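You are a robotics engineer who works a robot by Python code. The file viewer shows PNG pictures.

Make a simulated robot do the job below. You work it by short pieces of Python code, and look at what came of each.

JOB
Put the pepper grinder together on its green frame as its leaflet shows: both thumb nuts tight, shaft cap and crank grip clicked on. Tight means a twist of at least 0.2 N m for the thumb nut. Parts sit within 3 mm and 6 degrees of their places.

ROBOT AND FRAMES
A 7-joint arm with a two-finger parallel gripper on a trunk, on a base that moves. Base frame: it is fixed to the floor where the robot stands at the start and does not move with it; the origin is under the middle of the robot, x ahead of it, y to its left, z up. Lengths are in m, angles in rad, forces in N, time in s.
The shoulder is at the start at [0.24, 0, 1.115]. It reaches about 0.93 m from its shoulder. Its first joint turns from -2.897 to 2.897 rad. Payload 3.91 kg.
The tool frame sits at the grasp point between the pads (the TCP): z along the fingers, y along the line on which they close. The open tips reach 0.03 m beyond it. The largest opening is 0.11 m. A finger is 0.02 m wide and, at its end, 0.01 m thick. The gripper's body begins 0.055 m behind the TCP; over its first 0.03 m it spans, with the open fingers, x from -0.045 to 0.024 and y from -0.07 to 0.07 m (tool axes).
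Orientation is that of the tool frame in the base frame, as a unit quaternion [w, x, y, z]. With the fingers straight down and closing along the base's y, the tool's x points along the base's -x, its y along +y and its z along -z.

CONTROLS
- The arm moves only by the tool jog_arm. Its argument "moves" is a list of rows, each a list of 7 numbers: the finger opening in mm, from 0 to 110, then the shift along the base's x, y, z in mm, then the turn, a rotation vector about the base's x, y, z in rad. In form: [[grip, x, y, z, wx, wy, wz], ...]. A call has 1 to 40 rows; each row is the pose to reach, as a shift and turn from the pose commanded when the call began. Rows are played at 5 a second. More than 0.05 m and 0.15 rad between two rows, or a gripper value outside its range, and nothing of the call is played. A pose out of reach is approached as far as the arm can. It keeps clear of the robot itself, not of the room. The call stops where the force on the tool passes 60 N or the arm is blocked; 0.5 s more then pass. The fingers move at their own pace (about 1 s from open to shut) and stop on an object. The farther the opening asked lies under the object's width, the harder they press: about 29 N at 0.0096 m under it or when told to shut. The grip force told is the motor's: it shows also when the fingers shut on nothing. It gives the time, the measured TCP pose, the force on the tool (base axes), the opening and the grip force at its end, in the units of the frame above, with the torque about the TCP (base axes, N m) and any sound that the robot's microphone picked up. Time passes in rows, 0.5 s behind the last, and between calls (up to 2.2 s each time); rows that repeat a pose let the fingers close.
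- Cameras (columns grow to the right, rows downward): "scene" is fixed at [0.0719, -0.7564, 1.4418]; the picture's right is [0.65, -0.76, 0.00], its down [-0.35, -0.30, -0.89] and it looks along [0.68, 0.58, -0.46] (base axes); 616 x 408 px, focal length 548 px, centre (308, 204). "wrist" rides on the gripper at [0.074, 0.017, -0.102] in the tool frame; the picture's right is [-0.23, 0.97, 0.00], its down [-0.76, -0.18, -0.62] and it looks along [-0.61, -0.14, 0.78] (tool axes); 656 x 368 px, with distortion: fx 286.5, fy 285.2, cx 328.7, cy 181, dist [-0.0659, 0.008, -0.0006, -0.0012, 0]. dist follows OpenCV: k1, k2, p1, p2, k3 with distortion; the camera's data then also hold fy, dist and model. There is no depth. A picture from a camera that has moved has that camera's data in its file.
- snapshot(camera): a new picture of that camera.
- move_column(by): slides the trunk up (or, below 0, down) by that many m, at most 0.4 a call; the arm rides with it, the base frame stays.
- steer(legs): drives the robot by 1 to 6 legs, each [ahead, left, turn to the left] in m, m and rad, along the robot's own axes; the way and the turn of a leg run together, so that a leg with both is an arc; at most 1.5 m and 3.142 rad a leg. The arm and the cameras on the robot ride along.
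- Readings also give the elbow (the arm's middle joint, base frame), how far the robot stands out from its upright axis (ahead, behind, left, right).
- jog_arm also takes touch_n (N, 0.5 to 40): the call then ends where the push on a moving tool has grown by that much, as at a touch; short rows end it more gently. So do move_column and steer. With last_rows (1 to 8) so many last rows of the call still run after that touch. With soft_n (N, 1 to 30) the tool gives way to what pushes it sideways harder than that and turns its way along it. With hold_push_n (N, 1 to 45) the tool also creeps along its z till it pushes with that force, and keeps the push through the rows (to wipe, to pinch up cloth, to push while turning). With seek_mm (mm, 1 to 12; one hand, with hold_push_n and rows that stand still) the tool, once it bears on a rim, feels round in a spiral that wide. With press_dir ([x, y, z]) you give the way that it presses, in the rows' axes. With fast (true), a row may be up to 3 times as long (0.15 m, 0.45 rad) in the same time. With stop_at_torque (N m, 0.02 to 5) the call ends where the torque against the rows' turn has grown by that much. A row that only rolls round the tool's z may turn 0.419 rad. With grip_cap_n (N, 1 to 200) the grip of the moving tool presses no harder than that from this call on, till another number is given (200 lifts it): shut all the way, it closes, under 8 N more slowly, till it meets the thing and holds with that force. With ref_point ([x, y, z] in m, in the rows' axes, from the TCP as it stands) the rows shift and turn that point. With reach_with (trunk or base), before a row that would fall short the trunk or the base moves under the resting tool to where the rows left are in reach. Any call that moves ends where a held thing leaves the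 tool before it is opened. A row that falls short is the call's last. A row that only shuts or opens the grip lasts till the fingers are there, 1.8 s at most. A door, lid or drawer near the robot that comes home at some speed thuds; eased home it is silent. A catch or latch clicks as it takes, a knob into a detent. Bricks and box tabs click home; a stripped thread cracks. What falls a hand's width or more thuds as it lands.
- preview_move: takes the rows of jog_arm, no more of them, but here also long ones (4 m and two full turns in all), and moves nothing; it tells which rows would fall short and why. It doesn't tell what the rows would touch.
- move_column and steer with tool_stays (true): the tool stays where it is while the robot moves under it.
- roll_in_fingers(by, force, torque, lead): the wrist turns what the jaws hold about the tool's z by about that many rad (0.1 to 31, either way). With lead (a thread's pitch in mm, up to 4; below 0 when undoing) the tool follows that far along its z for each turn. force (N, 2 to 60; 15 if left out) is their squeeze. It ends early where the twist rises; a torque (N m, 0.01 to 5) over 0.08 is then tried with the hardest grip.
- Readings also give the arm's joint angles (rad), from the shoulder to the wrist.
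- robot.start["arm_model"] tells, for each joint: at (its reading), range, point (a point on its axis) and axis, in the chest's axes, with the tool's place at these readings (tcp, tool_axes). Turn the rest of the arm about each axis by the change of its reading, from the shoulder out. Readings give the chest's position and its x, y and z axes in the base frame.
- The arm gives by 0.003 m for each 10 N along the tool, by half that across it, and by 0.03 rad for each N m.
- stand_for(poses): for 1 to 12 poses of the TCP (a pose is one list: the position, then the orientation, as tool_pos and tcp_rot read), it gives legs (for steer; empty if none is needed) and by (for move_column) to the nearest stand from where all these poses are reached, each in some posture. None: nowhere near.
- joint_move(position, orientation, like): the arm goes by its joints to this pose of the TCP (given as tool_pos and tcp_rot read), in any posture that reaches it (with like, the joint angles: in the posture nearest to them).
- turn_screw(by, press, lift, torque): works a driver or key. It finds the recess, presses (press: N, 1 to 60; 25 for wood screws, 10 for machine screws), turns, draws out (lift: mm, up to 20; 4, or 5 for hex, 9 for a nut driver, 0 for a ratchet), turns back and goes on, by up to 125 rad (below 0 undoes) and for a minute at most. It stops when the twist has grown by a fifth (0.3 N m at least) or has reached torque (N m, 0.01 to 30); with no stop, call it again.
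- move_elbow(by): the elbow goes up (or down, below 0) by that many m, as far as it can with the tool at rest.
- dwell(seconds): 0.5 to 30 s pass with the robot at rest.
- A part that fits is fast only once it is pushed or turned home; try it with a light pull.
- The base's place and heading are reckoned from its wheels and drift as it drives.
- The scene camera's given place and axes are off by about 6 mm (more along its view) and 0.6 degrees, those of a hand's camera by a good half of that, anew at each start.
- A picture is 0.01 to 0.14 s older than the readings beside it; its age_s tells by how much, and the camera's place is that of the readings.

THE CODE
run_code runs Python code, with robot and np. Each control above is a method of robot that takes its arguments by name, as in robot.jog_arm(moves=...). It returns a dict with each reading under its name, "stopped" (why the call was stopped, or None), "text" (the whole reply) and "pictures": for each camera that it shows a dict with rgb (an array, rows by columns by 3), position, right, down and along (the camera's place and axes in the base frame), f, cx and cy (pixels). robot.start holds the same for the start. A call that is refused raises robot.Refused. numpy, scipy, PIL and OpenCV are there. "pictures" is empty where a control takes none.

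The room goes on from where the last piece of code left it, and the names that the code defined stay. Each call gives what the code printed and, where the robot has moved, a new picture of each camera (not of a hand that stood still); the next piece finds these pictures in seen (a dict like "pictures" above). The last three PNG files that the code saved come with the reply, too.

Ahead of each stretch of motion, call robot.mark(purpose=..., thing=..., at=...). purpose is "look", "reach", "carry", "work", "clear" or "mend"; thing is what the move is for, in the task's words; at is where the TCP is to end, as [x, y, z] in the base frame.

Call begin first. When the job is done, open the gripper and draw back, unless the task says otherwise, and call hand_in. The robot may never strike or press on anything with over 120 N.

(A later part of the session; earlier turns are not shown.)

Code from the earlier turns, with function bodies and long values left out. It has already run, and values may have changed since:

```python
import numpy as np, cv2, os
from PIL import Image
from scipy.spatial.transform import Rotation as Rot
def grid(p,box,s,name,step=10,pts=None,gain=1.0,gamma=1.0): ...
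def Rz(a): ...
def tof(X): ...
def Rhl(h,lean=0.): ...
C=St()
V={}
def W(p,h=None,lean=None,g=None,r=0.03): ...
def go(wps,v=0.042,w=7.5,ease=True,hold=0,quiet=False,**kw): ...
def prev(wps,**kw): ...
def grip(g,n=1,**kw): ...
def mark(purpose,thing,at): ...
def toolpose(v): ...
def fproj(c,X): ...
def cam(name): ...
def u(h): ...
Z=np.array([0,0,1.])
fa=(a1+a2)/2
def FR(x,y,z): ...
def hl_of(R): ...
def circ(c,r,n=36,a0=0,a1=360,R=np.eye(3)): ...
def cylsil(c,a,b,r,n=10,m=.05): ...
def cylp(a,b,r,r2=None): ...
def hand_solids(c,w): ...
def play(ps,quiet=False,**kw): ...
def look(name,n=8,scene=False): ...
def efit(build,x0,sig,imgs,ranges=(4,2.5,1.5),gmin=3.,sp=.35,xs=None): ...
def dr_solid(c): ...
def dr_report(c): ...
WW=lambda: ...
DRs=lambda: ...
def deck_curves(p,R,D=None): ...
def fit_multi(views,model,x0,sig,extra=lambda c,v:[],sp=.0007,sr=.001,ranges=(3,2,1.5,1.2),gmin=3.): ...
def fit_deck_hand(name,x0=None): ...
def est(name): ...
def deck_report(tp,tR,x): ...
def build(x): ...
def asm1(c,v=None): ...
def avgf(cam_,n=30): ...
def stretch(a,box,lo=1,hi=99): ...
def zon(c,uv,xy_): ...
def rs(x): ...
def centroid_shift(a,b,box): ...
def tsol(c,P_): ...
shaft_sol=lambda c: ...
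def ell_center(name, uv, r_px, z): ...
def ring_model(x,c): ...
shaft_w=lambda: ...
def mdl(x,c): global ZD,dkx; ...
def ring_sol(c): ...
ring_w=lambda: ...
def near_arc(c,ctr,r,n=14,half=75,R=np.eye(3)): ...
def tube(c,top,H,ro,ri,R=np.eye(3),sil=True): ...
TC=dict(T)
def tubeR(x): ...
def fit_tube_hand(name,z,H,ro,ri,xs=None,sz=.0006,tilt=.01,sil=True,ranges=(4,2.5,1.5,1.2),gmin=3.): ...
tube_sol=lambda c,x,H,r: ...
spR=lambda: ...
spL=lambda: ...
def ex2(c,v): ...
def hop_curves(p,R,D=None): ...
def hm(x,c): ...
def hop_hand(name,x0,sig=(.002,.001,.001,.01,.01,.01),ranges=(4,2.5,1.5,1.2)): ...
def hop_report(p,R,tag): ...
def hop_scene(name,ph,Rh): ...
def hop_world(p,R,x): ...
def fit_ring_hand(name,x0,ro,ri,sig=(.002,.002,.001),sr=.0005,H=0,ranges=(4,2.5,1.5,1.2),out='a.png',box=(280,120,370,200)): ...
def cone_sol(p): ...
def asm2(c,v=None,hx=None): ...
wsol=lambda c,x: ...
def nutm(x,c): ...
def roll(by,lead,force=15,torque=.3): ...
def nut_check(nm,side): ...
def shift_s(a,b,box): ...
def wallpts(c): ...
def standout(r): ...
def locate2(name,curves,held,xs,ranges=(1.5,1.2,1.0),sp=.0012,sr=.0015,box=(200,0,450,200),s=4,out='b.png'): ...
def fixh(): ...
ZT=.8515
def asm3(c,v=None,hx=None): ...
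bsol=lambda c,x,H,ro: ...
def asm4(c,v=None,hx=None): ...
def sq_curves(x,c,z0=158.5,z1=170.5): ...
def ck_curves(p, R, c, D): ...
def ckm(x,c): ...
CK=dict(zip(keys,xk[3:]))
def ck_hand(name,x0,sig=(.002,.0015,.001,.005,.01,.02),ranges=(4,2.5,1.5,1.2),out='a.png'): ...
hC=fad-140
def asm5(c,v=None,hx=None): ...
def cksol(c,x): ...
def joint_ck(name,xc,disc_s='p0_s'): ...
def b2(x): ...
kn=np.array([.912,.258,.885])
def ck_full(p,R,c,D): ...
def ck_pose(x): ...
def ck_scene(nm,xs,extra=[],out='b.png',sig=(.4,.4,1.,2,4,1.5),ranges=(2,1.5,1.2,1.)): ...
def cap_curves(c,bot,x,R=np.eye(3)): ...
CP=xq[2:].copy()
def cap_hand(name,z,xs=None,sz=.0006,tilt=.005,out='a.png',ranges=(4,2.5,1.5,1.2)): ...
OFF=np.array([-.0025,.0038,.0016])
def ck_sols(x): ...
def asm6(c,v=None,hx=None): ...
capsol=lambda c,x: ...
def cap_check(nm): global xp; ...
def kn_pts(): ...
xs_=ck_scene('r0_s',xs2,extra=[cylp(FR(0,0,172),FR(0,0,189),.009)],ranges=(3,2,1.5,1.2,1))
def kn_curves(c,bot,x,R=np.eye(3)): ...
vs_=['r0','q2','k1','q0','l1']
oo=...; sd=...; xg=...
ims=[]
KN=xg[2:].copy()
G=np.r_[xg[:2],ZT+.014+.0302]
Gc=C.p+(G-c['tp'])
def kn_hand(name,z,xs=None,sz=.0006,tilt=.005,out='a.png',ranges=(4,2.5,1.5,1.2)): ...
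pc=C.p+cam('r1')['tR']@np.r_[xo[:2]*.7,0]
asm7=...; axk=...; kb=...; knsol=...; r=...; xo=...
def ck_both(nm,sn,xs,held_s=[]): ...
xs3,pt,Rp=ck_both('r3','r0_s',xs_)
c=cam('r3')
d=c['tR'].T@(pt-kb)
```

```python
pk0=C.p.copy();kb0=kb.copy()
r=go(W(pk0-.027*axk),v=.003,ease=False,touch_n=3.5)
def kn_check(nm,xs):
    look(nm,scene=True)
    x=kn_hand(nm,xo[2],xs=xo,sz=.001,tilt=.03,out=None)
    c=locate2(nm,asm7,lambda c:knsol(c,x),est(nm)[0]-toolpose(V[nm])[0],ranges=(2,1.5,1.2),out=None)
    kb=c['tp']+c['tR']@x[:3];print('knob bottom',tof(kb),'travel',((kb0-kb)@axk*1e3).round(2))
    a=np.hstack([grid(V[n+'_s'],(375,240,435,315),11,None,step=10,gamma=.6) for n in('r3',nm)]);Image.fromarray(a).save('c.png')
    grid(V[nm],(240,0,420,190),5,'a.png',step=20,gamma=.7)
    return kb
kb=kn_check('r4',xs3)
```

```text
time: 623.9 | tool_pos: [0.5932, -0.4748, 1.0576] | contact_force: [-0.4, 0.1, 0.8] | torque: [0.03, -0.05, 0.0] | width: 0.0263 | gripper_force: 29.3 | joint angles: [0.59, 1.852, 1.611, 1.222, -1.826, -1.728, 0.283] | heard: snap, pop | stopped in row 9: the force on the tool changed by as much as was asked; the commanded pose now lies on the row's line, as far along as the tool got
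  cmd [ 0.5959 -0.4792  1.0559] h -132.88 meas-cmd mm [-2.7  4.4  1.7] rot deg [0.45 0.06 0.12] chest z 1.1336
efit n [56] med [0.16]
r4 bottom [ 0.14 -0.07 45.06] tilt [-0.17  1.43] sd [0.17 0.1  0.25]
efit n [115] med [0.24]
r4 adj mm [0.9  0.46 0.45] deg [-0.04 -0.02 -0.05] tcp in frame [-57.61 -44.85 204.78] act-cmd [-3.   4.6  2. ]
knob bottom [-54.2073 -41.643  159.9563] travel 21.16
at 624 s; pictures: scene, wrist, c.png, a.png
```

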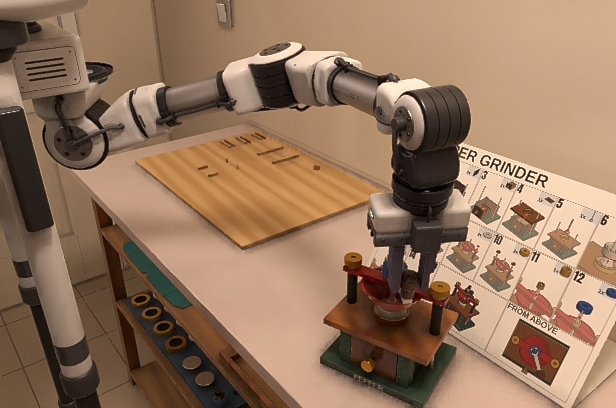

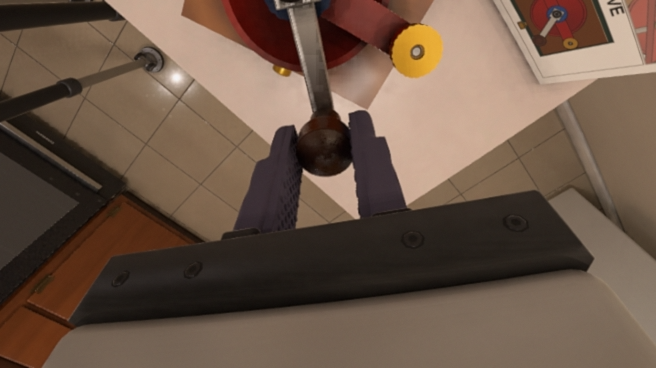

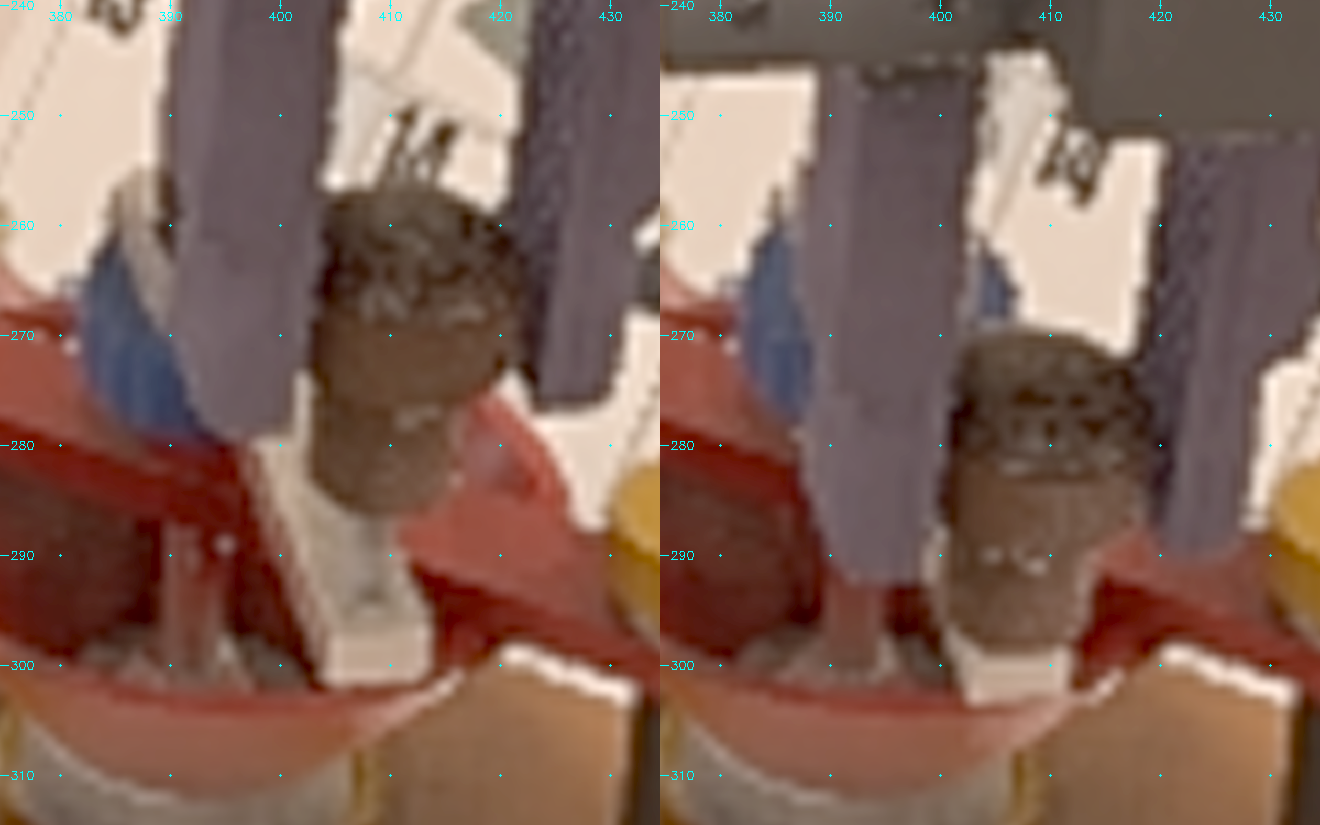

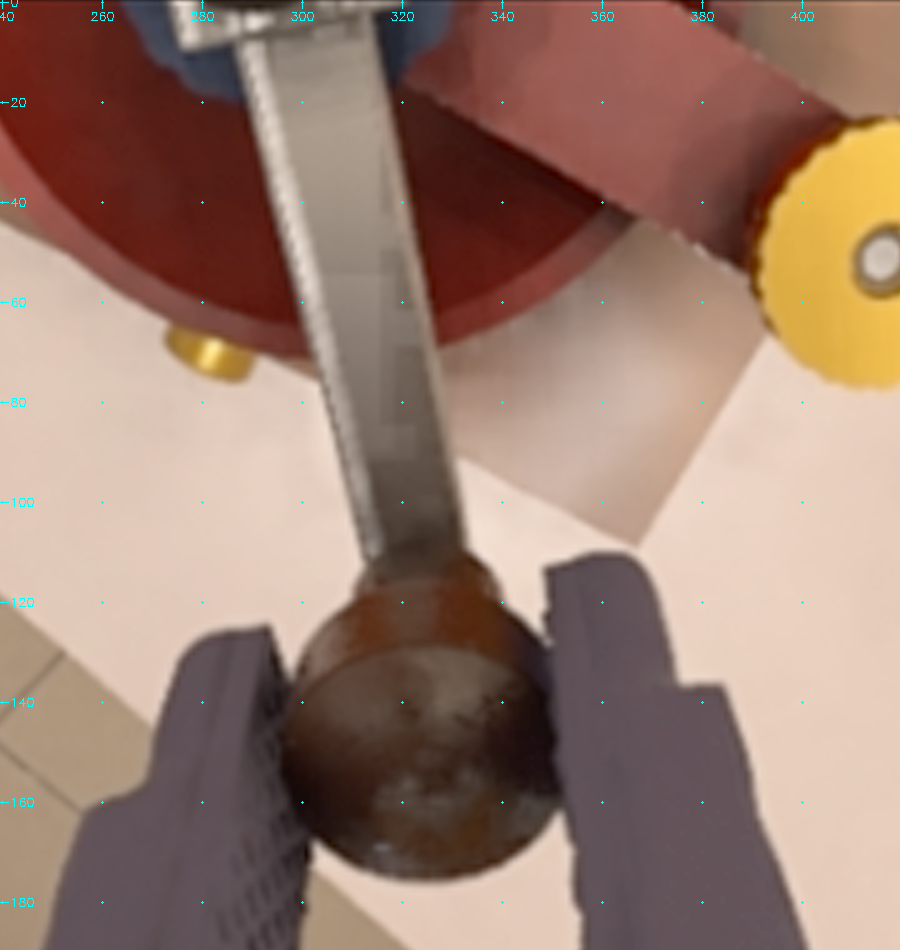

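```python
c=cam('r4');xo4=kn_hand('r4',xo[2],xs=xo,sz=.0005,tilt=.03,out=None)
kb=c['tp']+c['tR']@xo4[:3]
xo_keep=xo.copy();xo=xo4
xs4,pt,Rp=ck_both('r4','r4_s',[.3,.8,159,-135,6,1],held_s=knsol(c,xo4)+hand_solids(c,V['r4']['width']))
xo=xo_keep
p,R=ck_pose(xs4);print('knob bottom in crank',(R.T@(kb-p)*1e3).round(2),CK)
a=np.hstack([grid(V[n],(265,0,345,30),8,None,step=10,gamma=.5) for n in('r3','r4')])
b=np.hstack([grid(V[n+'_s'],(376,244,416,308),16,None,step=10,gamma=.6) for n in('r3','r4')])
Image.fromarray(np.vstack([a,b])).save('c.png')
```

```text
efit n [56] med [0.16]
r4 bottom [ 0.14 -0.07 45.07] tilt [-0.17  1.43] sd [0.16 0.09 0.23]
efit n [42, 16] med [0.34, 0.18]
crank [   0.45    1.24  158.39 -134.9     5.98    1.02] sd [0.22 0.14 0.87 0.18 0.77 1.23] pin top [-56.23 -42.54 172.1 ]
knob bottom in crank [68.94  0.32  8.79] {'a': np.float64(10.147909620411337), 'b': np.float64(10.008515469403273), 'H': np.float64(11.906201883086673), 's': np.float64(3.10618097313677), 'w': np.float64(5.857635184372103), 't': 6.8, 'L': np.float64(69.8045636489509), 'Le': np.float64(76.67204555861734), 'zp': np.float64(21.098388022804166)}
at 624 s; pictures: a.png, b.png, c.png
```

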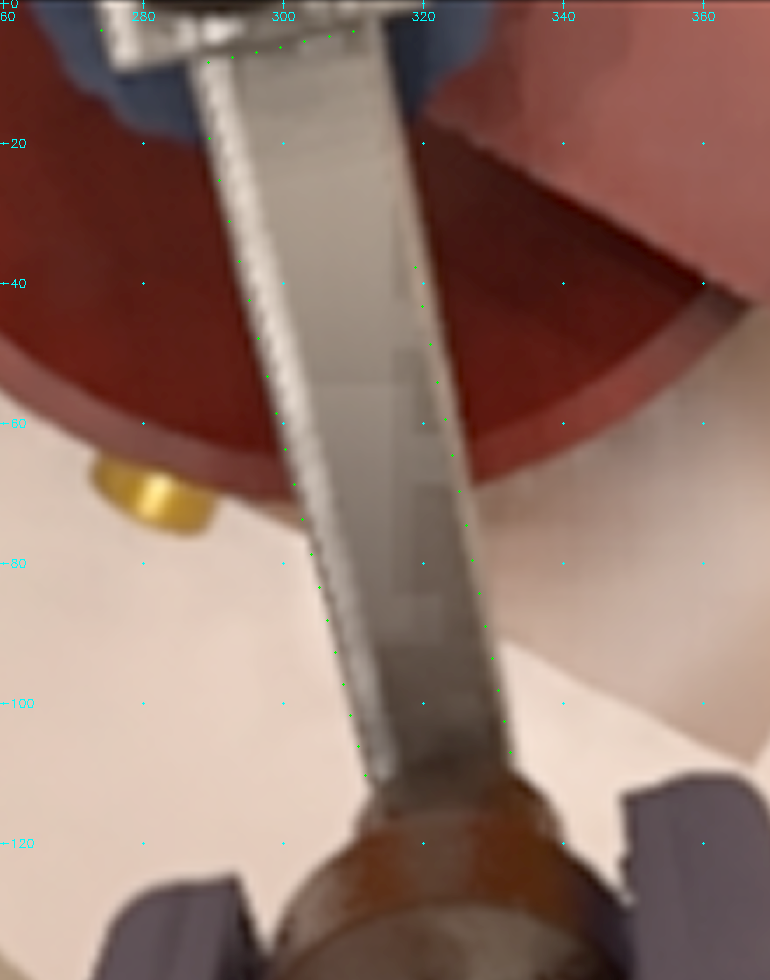

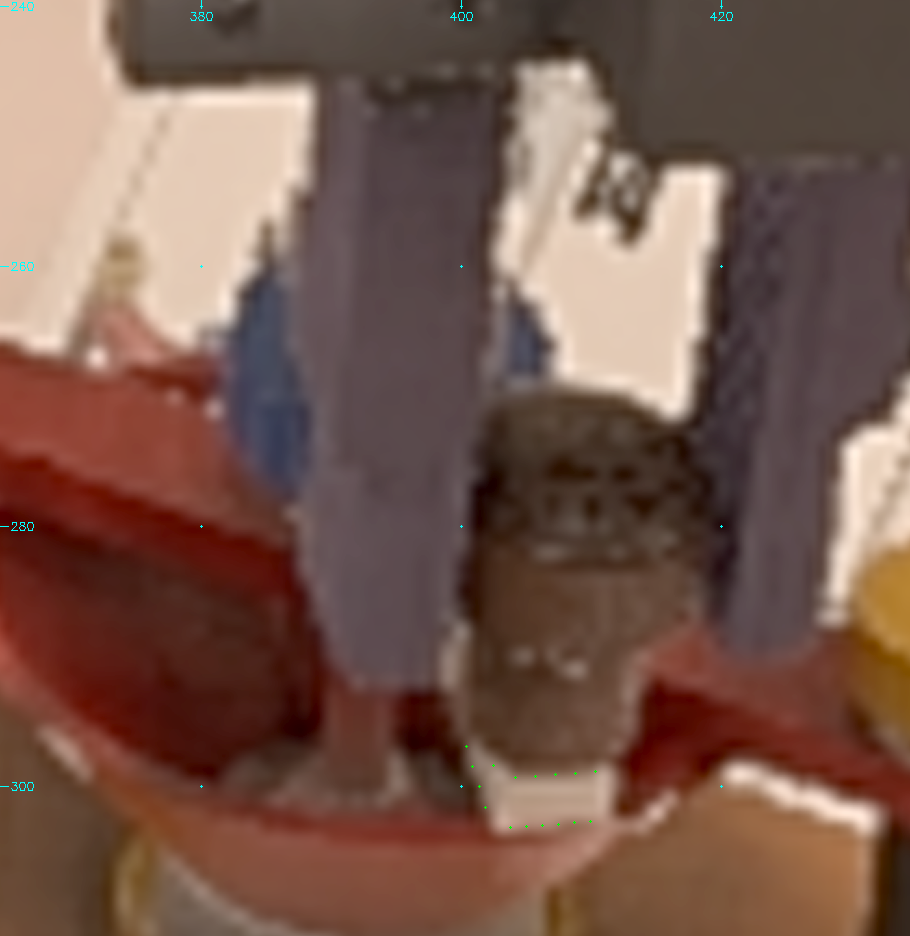

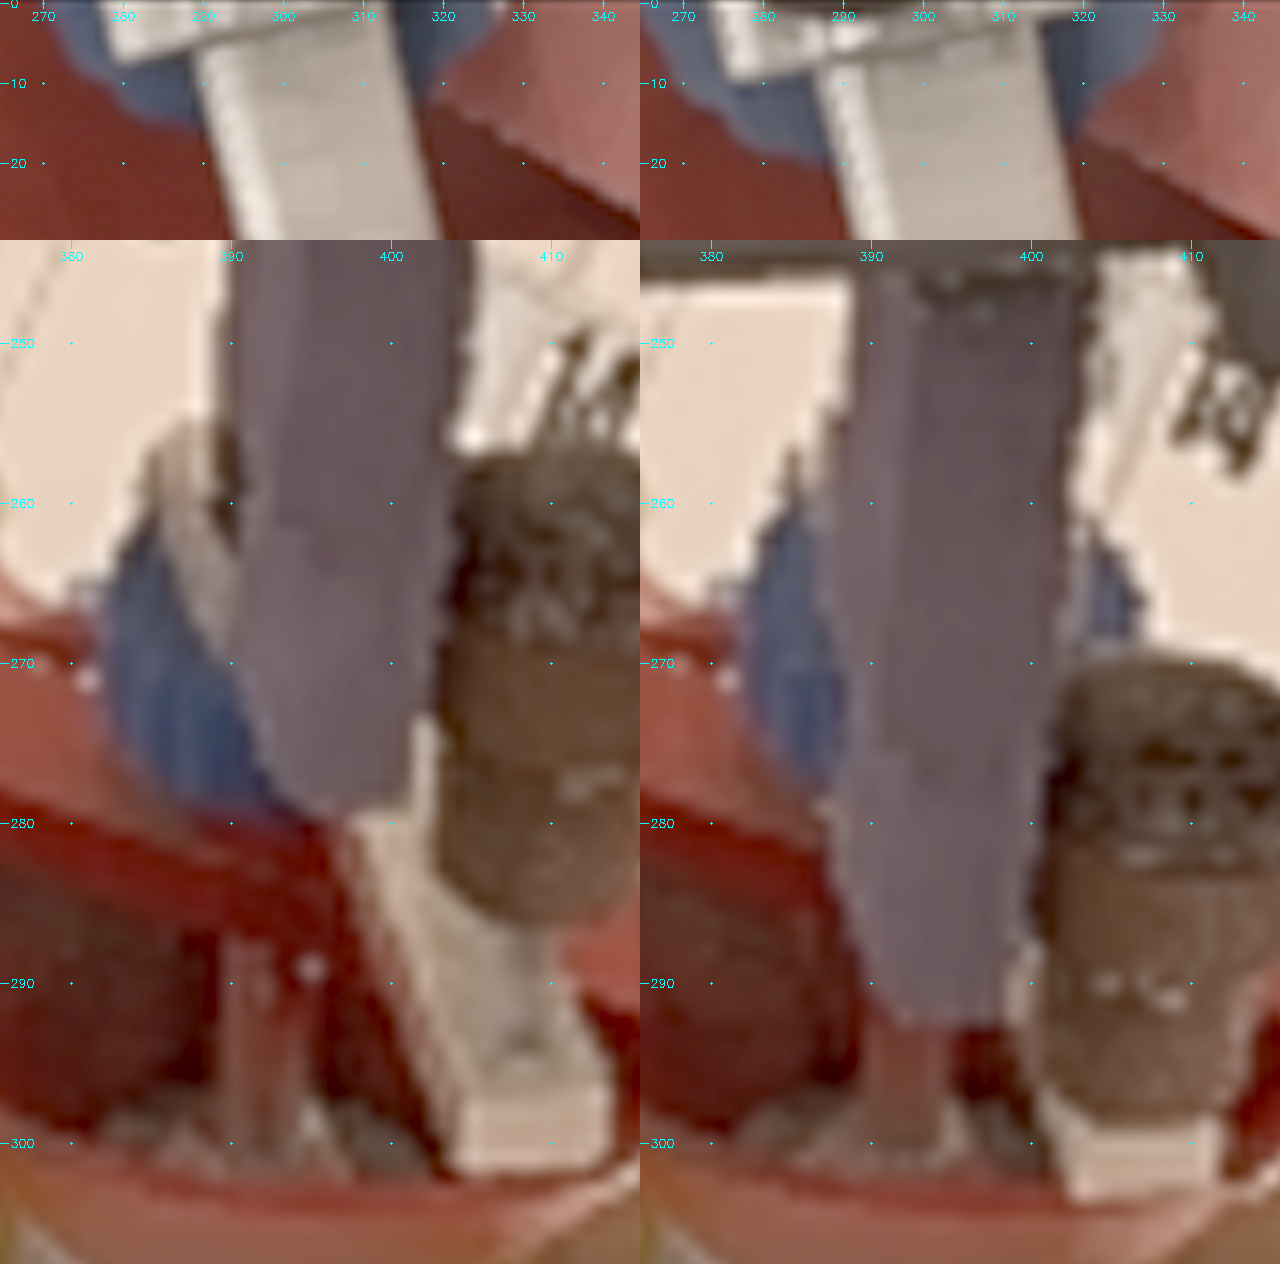

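```python
mark('work','crank grip',kb+.051*Z)
def kn_move(dz,dr,lean,dl_=0.):
    # shift the knob's bottom by dz up, dr outward along the arm, and set the lean
    kbc=C.p+C.R@xo[:3];Rn=Rhl(C.h,lean)
    return W(kbc+dz*1e-3*Z+dr*1e-3*u(C.h)+dl_*1e-3*u(C.h+90)-Rn@xo[:3],C.h,lean)
r=go(kn_move(6.5,-.6,1.0),v=.0018,w=1.2,ease=False,touch_n=3,hold=2)
look('r5',scene=True)
xo5=kn_hand('r5',xo[2],xs=xo4,sz=.0005,tilt=.05,out=None)
c=locate2('r5',asm7,lambda c:knsol(c,xo5),est('r5')[0]-toolpose(V['r5'])[0],ranges=(2,1.5,1.2),out=None)
kb=c['tp']+c['tR']@xo5[:3];print('knob bottom',tof(kb))
a=np.hstack([grid(V[n+'_s'],(375,240,435,315),11,None,step=10,gamma=.6) for n in('r4','r5')]);Image.fromarray(a).save('c.png')
_=grid(V['r5'],(240,0,420,190),5,'a.png',step=20,gamma=.7)
```

```text
time: 625.4 | tool_pos: [0.5972, -0.4715, 1.0653] | contact_force: [-1.6, 0.9, -0.8] | mean force: [0.5, -0.13, -1.01] | torque: [-0.03, 0.03, 0.01] | width: 0.0263 | gripper_force: 28.8 | joint angles: [0.527, 1.845, 1.564, 1.283, -1.833, -1.674, 0.272]
  cmd [ 0.5987 -0.4761  1.0626] h -132.88 meas-cmd mm [-1.5  4.6  2.7] rot deg [0.26 0.11 0.17] chest z 1.1336
efit n [64] med [0.18]
r5 bottom [ 0.2  -0.05 45.02] tilt [-0.22  1.47] sd [0.16 0.1  0.22]
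efit n [110] med [0.18]
r5 adj mm [ 0.42 -0.01 -0.81] deg [-0.07 -0.01 -0.  ] tcp in frame [-53.53 -42.38 211.17] act-cmd [-2.   4.5  1.8]
knob bottom [-52.9053 -41.4917 166.1623]
at 625 s; pictures: scene, wrist, c.png, a.png
```

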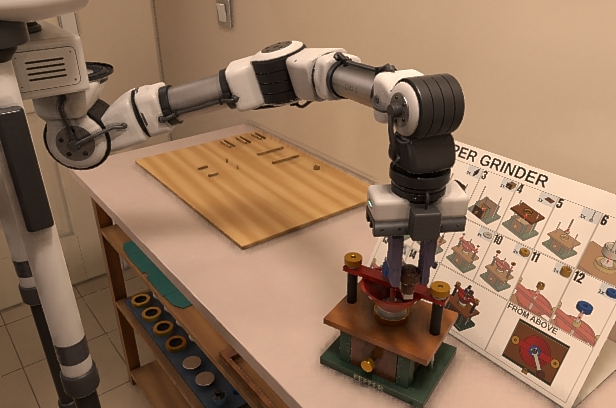

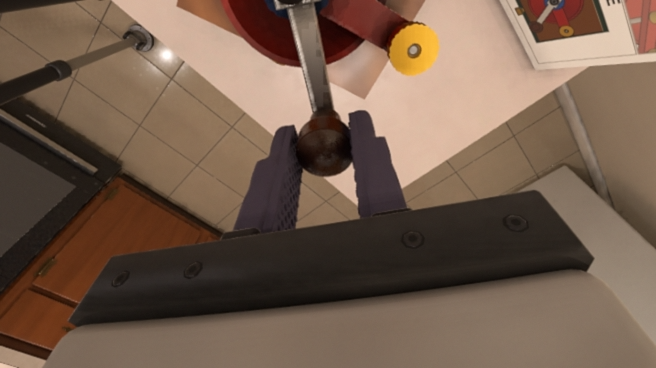

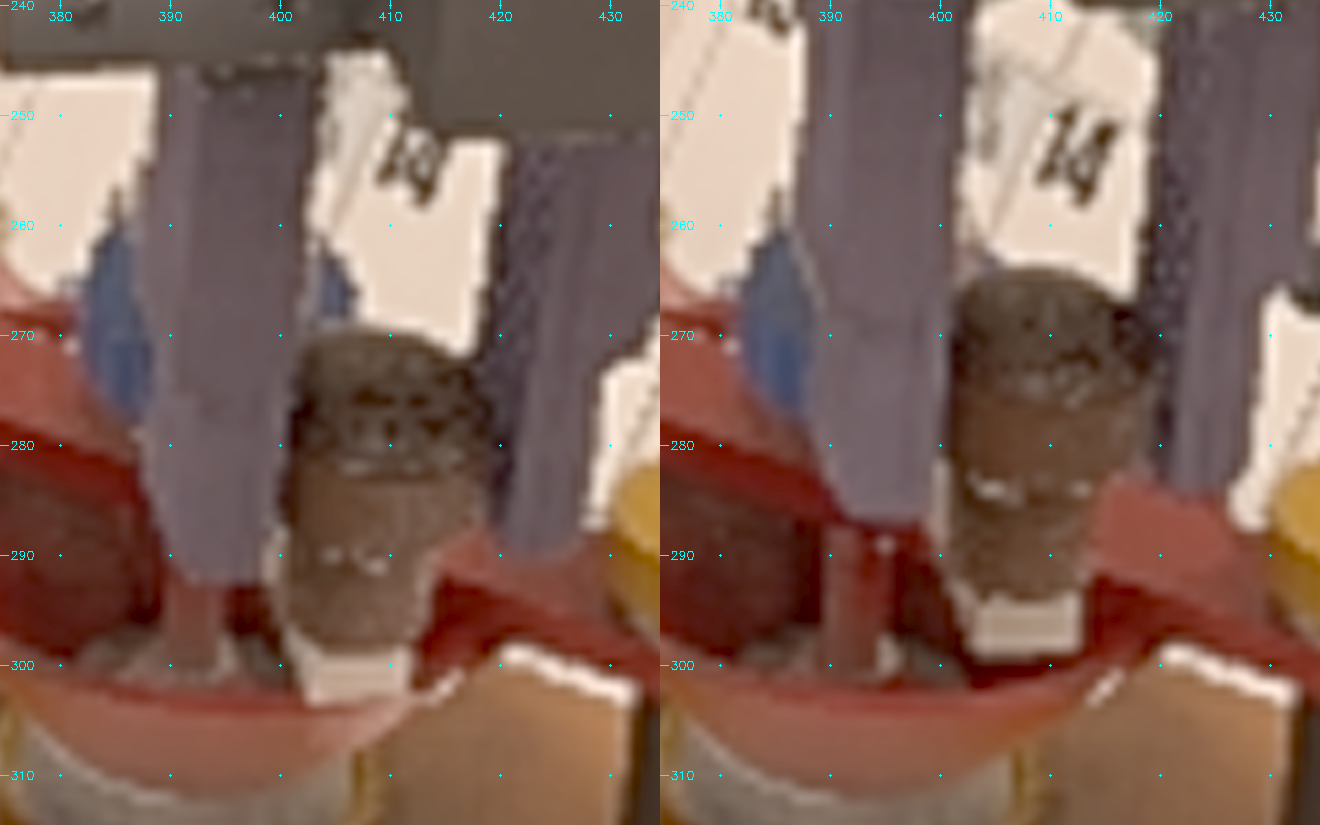

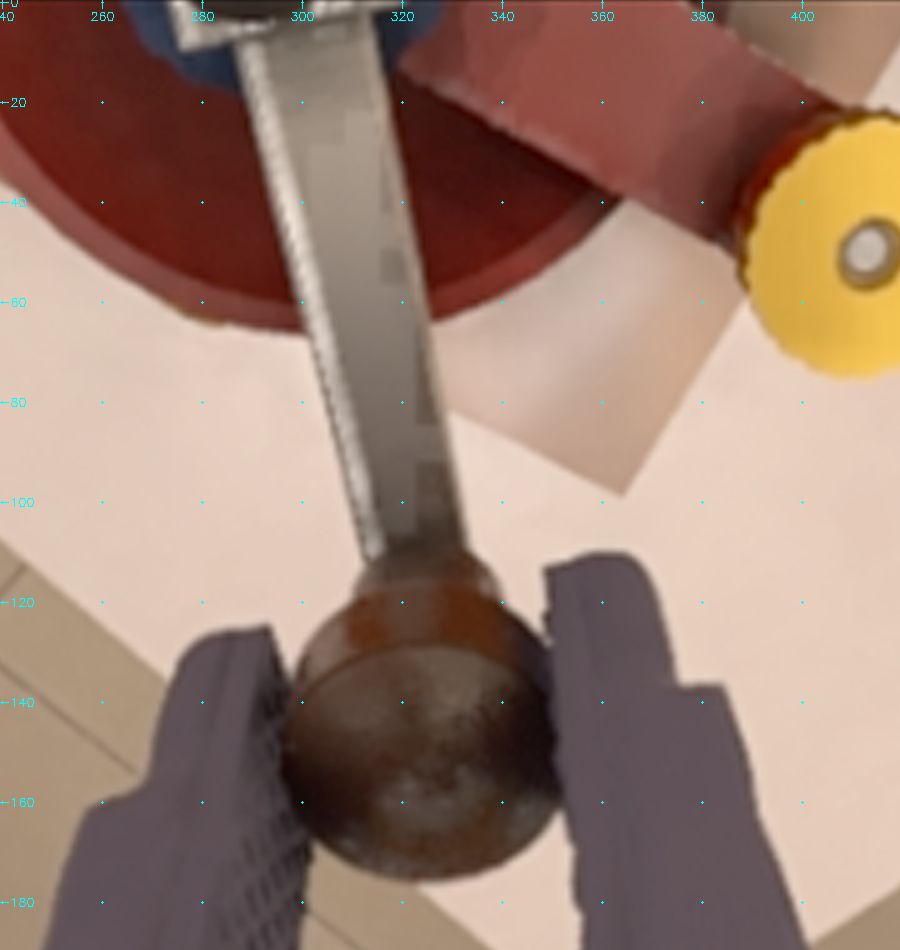

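```python
for box in[(274,2,318,14),(300,70,335,108),(305,104,345,125),(300,125,348,178)]:
    try:print(box,shift_s('r4','r5',box))
    except Exception as e:print(box,'fail')
xo=xo5
xs5,pt,Rp=ck_both('r5','r5_s',[.3,.8,158.6,-135,1,1],held_s=knsol(c,xo5)+hand_solids(c,V['r5']['width']))
xo=xo_keep
p,R=ck_pose(xs5);print('knob bottom in crank',(R.T@(kb-p)*1e3).round(2))
a=np.hstack([grid(V[n],(265,0,345,30),8,None,step=10,gamma=.5) for n in('r4','r5')])
b=np.hstack([grid(V[n],(285,85,365,135),8,None,step=10,gamma=.5) for n in('r4','r5')])
d=np.hstack([grid(V[n+'_s'],(396,y0,416,y0+16),32,None,step=5,gamma=.6) for n,y0 in(('r4',291),('r5',286))])
Image.fromarray(np.vstack([a,b,d])).save('c.png')
```

```text
(274, 2, 318, 14) (array([0.06, 0.86], dtype=float32), 0.874)
(300, 70, 335, 108) (array([-0.22, -0.87], dtype=float32), 0.909)
(305, 104, 345, 125) (array([0.07, 0.1 ], dtype=float32), 0.995)
(300, 125, 348, 178) (array([-0.17,  0.  ], dtype=float32), 0.965)
efit n [38, 23] med [0.42, 0.18]
crank [   0.51   -0.43  158.61 -135.75    0.27   -2.01] sd [0.22 0.18 0.66 0.16 0.59 1.25] pin top [-54.78 -43.21 179.36]
knob bottom in crank [67.34  0.22  7.89]
at 625 s; pictures: a.png, b.png, c.png
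```

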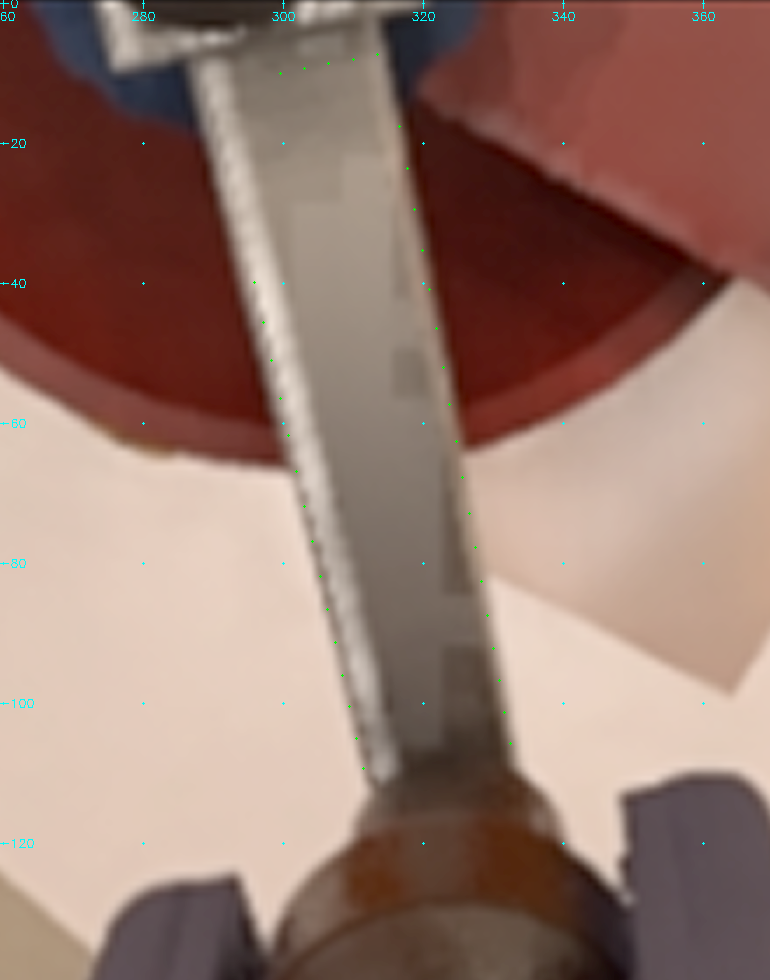

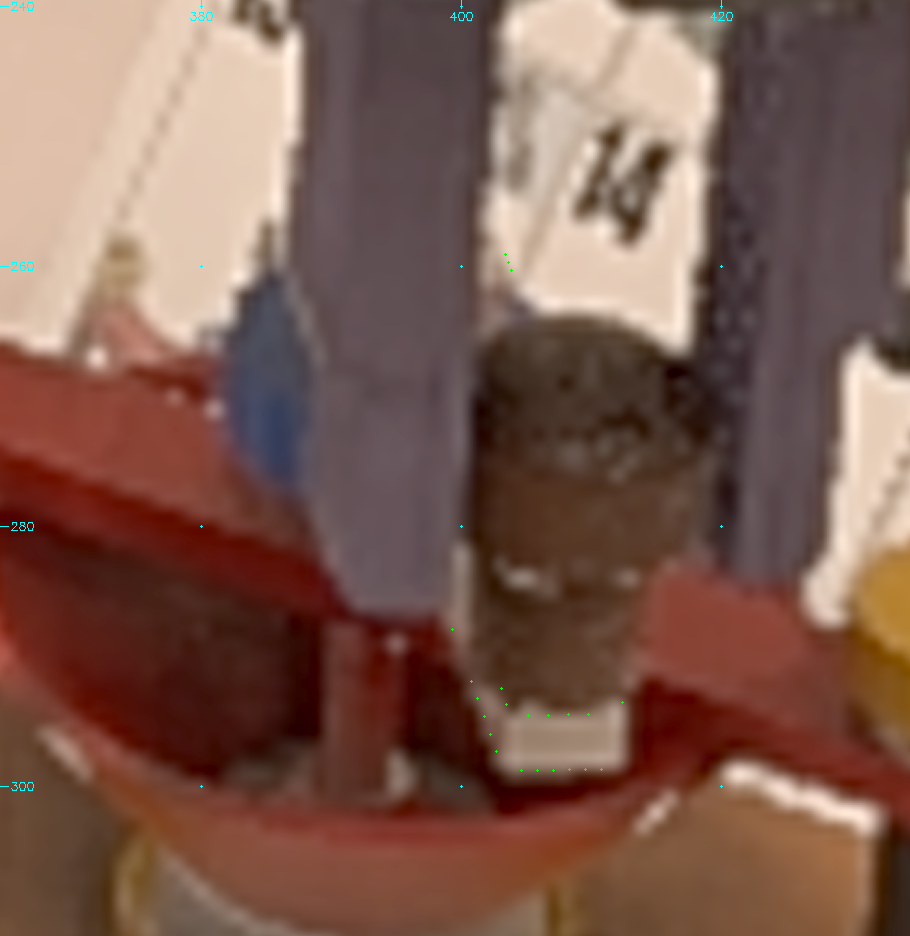

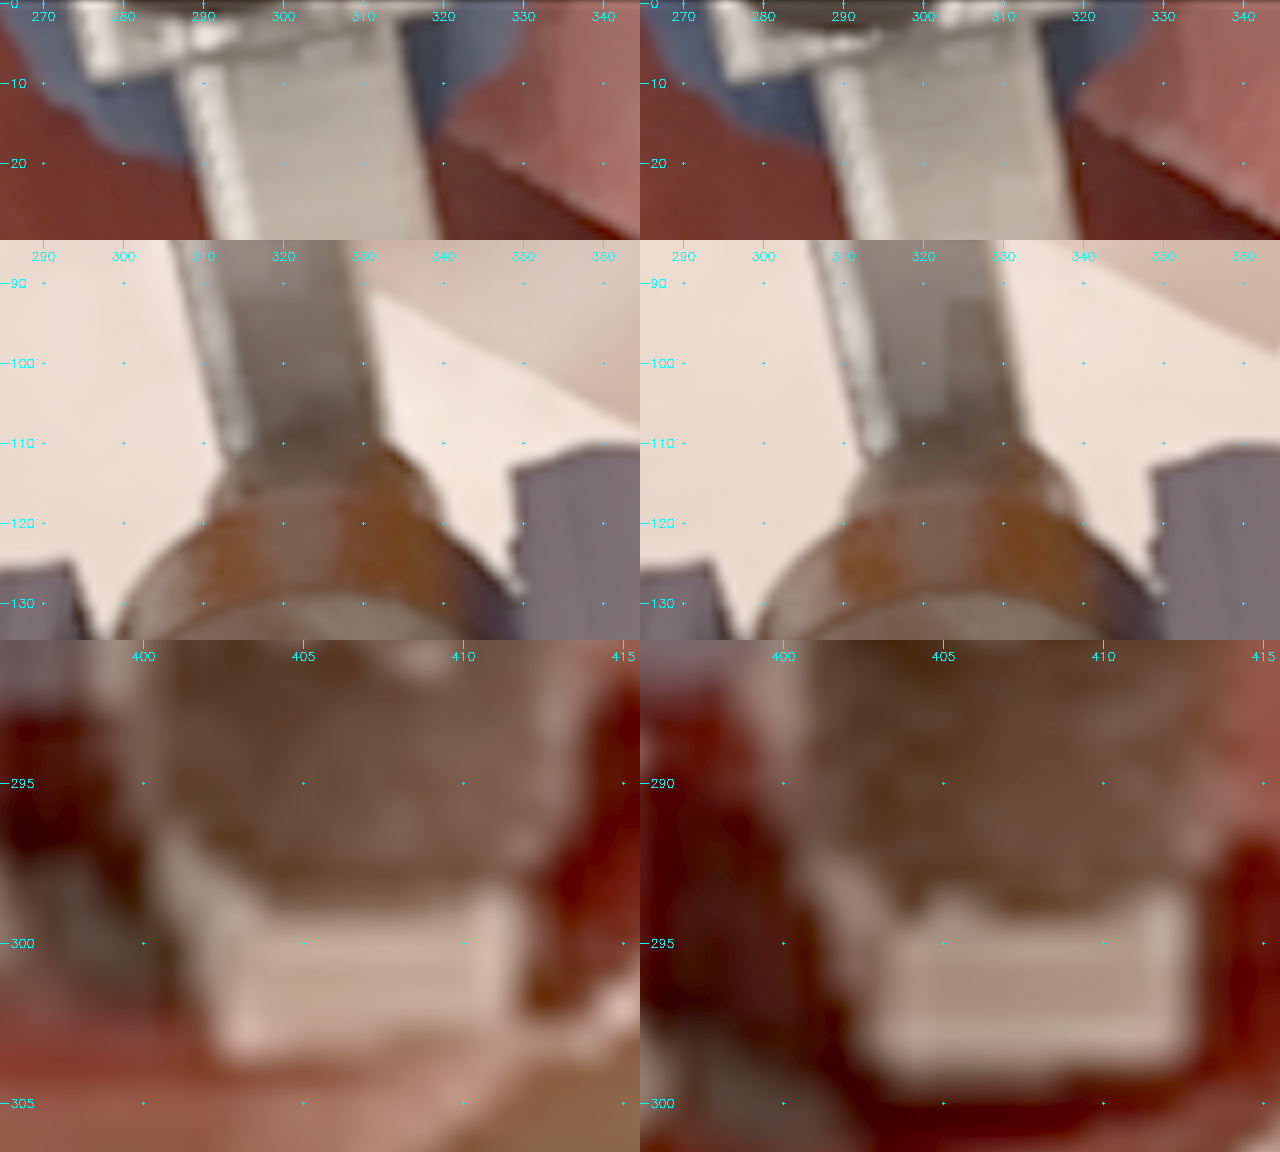

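```python
r=go(kn_move(-4.2,.4,4.2),v=.0022,w=1.8,ease=False,touch_n=2,quiet=True)
mark('clear','crank grip',C.p)
r=grip(38,2)
look('r6',scene=True)
c=locate2('r6',asm7,lambda c:knsol(c,xo5),est('r6')[0]-toolpose(V['r6'])[0],ranges=(2,1.5,1.2),out=None)
xo6=kn_hand('r6',xo[2],xs=xo5,sz=.003,tilt=.05,out=None)
kb=c['tp']+c['tR']@xo6[:3];print('knob bottom',tof(kb),hl_of(c['tR']))
a=np.hstack([grid(V[n+'_s'],(375,240,435,315),11,None,step=10,gamma=.6) for n in('r3','r6')]);Image.fromarray(a).save('c.png')
_=grid(V['r6'],(240,0,420,190),5,'a.png',step=20,gamma=.7)
```

```text
time: 627.4 | tool_pos: [0.5941, -0.4735, 1.0609] | contact_force: [0.4, 1.0, 0.2] | mean force: [-0.01, -0.12, -0.17] | torque: [0.0, -0.01, -0.01] | width: 0.0378 | gripper_force: 0.0 | joint angles: [0.567, 1.848, 1.59, 1.248, -1.819, -1.712, 0.276]
  cmd [ 0.5967 -0.4783  1.0583] h -132.88 meas-cmd mm [-2.6  4.8  2.6] rot deg [-0.01 -0.18  0.05] chest z 1.1336
efit n [115] med [0.2]
r6 adj mm [-0.1  -1.18 -0.55] deg [-0.12  0.01  0.01] tcp in frame [-55.82 -43.84 207.17] act-cmd [-2.1  4.9  2.1]
efit n [86] med [0.1]
r6 bottom [-2.5  -0.11 48.08] tilt [0.72 3.3 ] sd [0.16 0.08 0.2 ]
knob bottom [-55.0293 -43.0369 159.0387] (np.float64(-132.7696727427816), np.float64(4.322734923726473), np.float64(0.005449392273891781))
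at 627 s; pictures: scene, wrist, c.png, a.png
```

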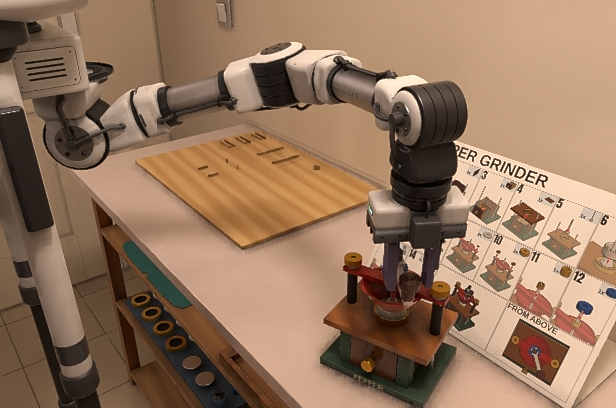

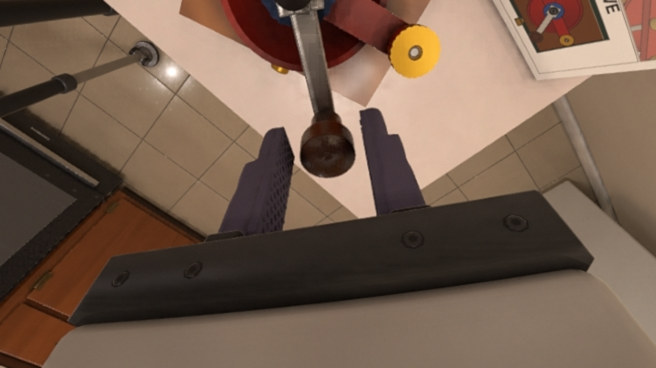

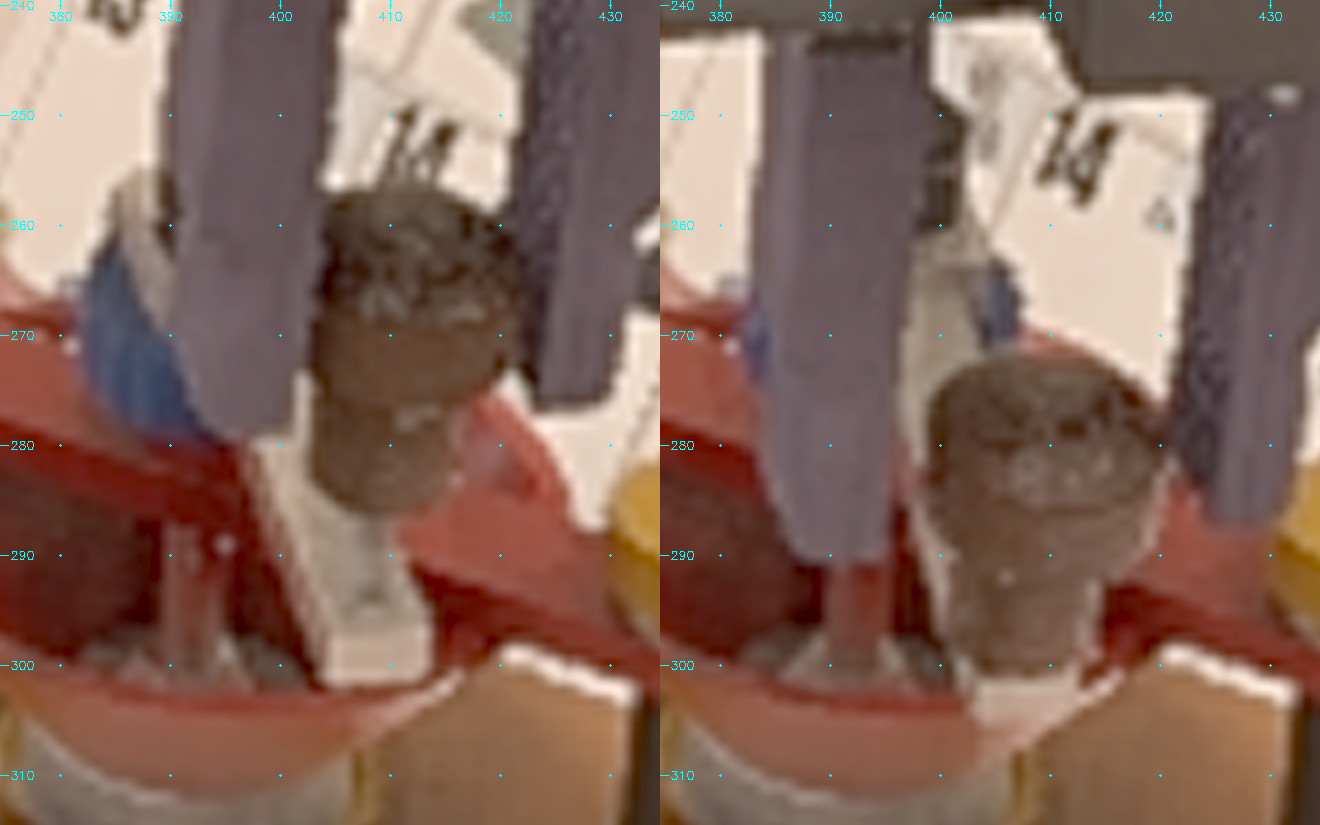

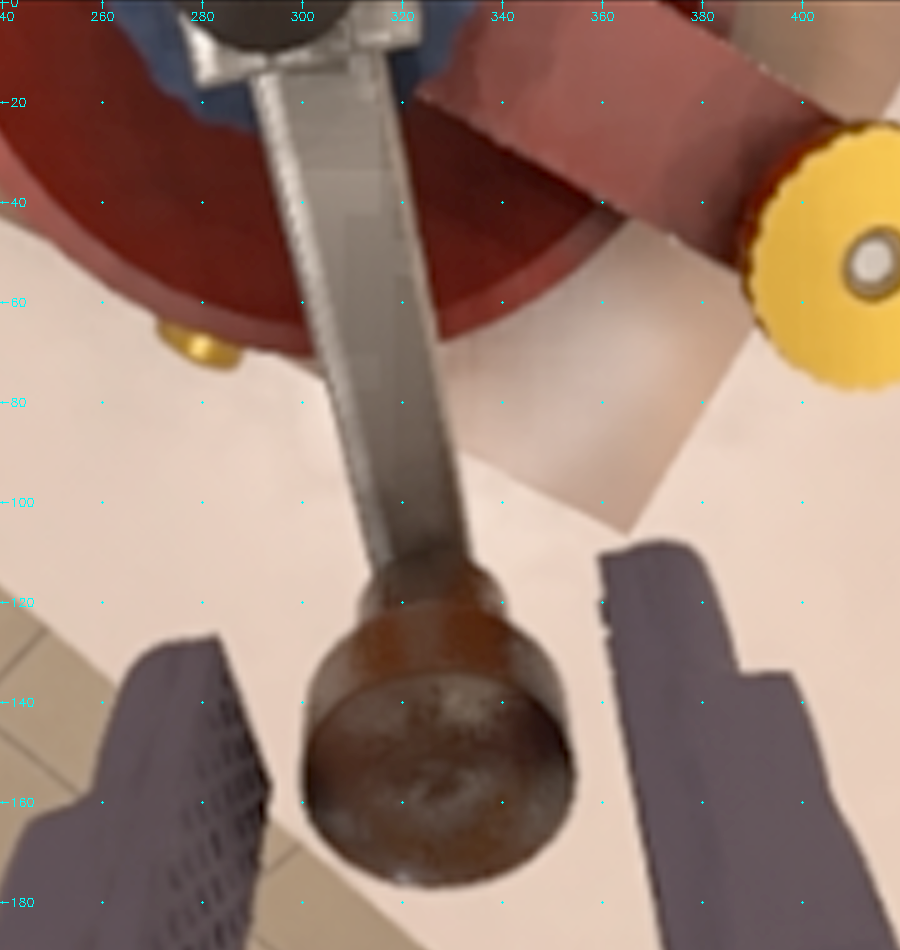

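```python
mark('mend','shaft cap',FR(0,0,206))
OFF=np.array([-.0023,.0044,.002])
p0=C.p.copy();ax_k=-C.R[:,2]
Hv=FR(0,.3,236)-OFF
r=go([W(p0+.036*ax_k,r=.012),W(Hv+.006*Z,hC,0,27,r=.012),W(Hv,hC,0)],v=.025)
look('s0',scene=True)
xs_=np.array([.2,.6,160.3,-134,7.5,1])
def asm8(c,v=None,hx=None):
    cur,sol=asm7(c,v,hx);return cur,sol+[cylp(FR(-55,-43,158),FR(-58.5,-46,196),.0145)]
c=locate2('s0',asm8,lambda c:[],est('s0')[0]-toolpose(V['s0'])[0],ranges=(2,1.5,1.2),out=None)
def cap_both(nm,x0=(0,.3,173.5,0,0),held=True):
    cw=cam(nm);cs=cam(nm+'_s');hs=hand_solids(cw,V[nm]['width'])
    def b(x):
        R=Rz(fa)@Rot.from_rotvec(np.radians([x[3],x[4],0])).as_matrix();out=[]
        for c in(cw,cs):
            cur,sol=cap_curves(c,FR(*x[:3]),CP,R);out.append((c,cur,sol+hs))
        return out
    x,sd,o=efit(b,x0,[1,1,1.5,5,5],[cw['rgb'],cs['rgb']],(3,2,1.5,1.2));print('cap',x.round(2),sd.round(2))
    U=fproj(cw,FR(0,0,182)[None])[0]
    grid(cw,(int(U[0])-30,int(U[1])-35,int(U[0])+30,int(U[1])+30),13,'a.png',step=10,gamma=.5,pts=o[0]);grid(cs,(375,235,425,310),13,'b.png',step=10,gamma=.6,pts=o[1]);return x
xcap=cap_both('s0')
a=np.hstack([grid(V[n+'_s'],(375,240,425,310),12,None,step=10,gamma=.6) for n in('r0','s0')]);Image.fromarray(a).save('c.png')
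```

```text
time: 629.4 | tool_pos: [0.6449, -0.4229, 1.0893] | contact_force: [0.2, 0.3, -0.1] | torque: [0.01, -0.04, 0.01] | width: 0.0325 | gripper_force: 0.1 | joint angles: [0.323, 1.881, 1.496, 1.45, -1.873, -1.676, 0.291]
  cmd [ 0.6468 -0.427   1.0872] h -132.88 meas-cmd mm [-1.9  4.1  2.1] rot deg [-0.09  0.21  0.06] chest z 1.1339
efit n [220] med [0.16]
s0 adj mm [1.9  0.03 0.02] deg [-0.03  0.11 -0.  ] tcp in frame [  1.32   0.14 235.84] act-cmd [-1.   4.4  1.8]
efit n [84, 76] med [0.2, 0.27]
cap [ -0.54  -1.23 172.82   0.94  -0.47] [0.1  0.08 0.1  0.41 0.47]
at 629 s; pictures: scene, wrist, a.png, b.png, c.png
```

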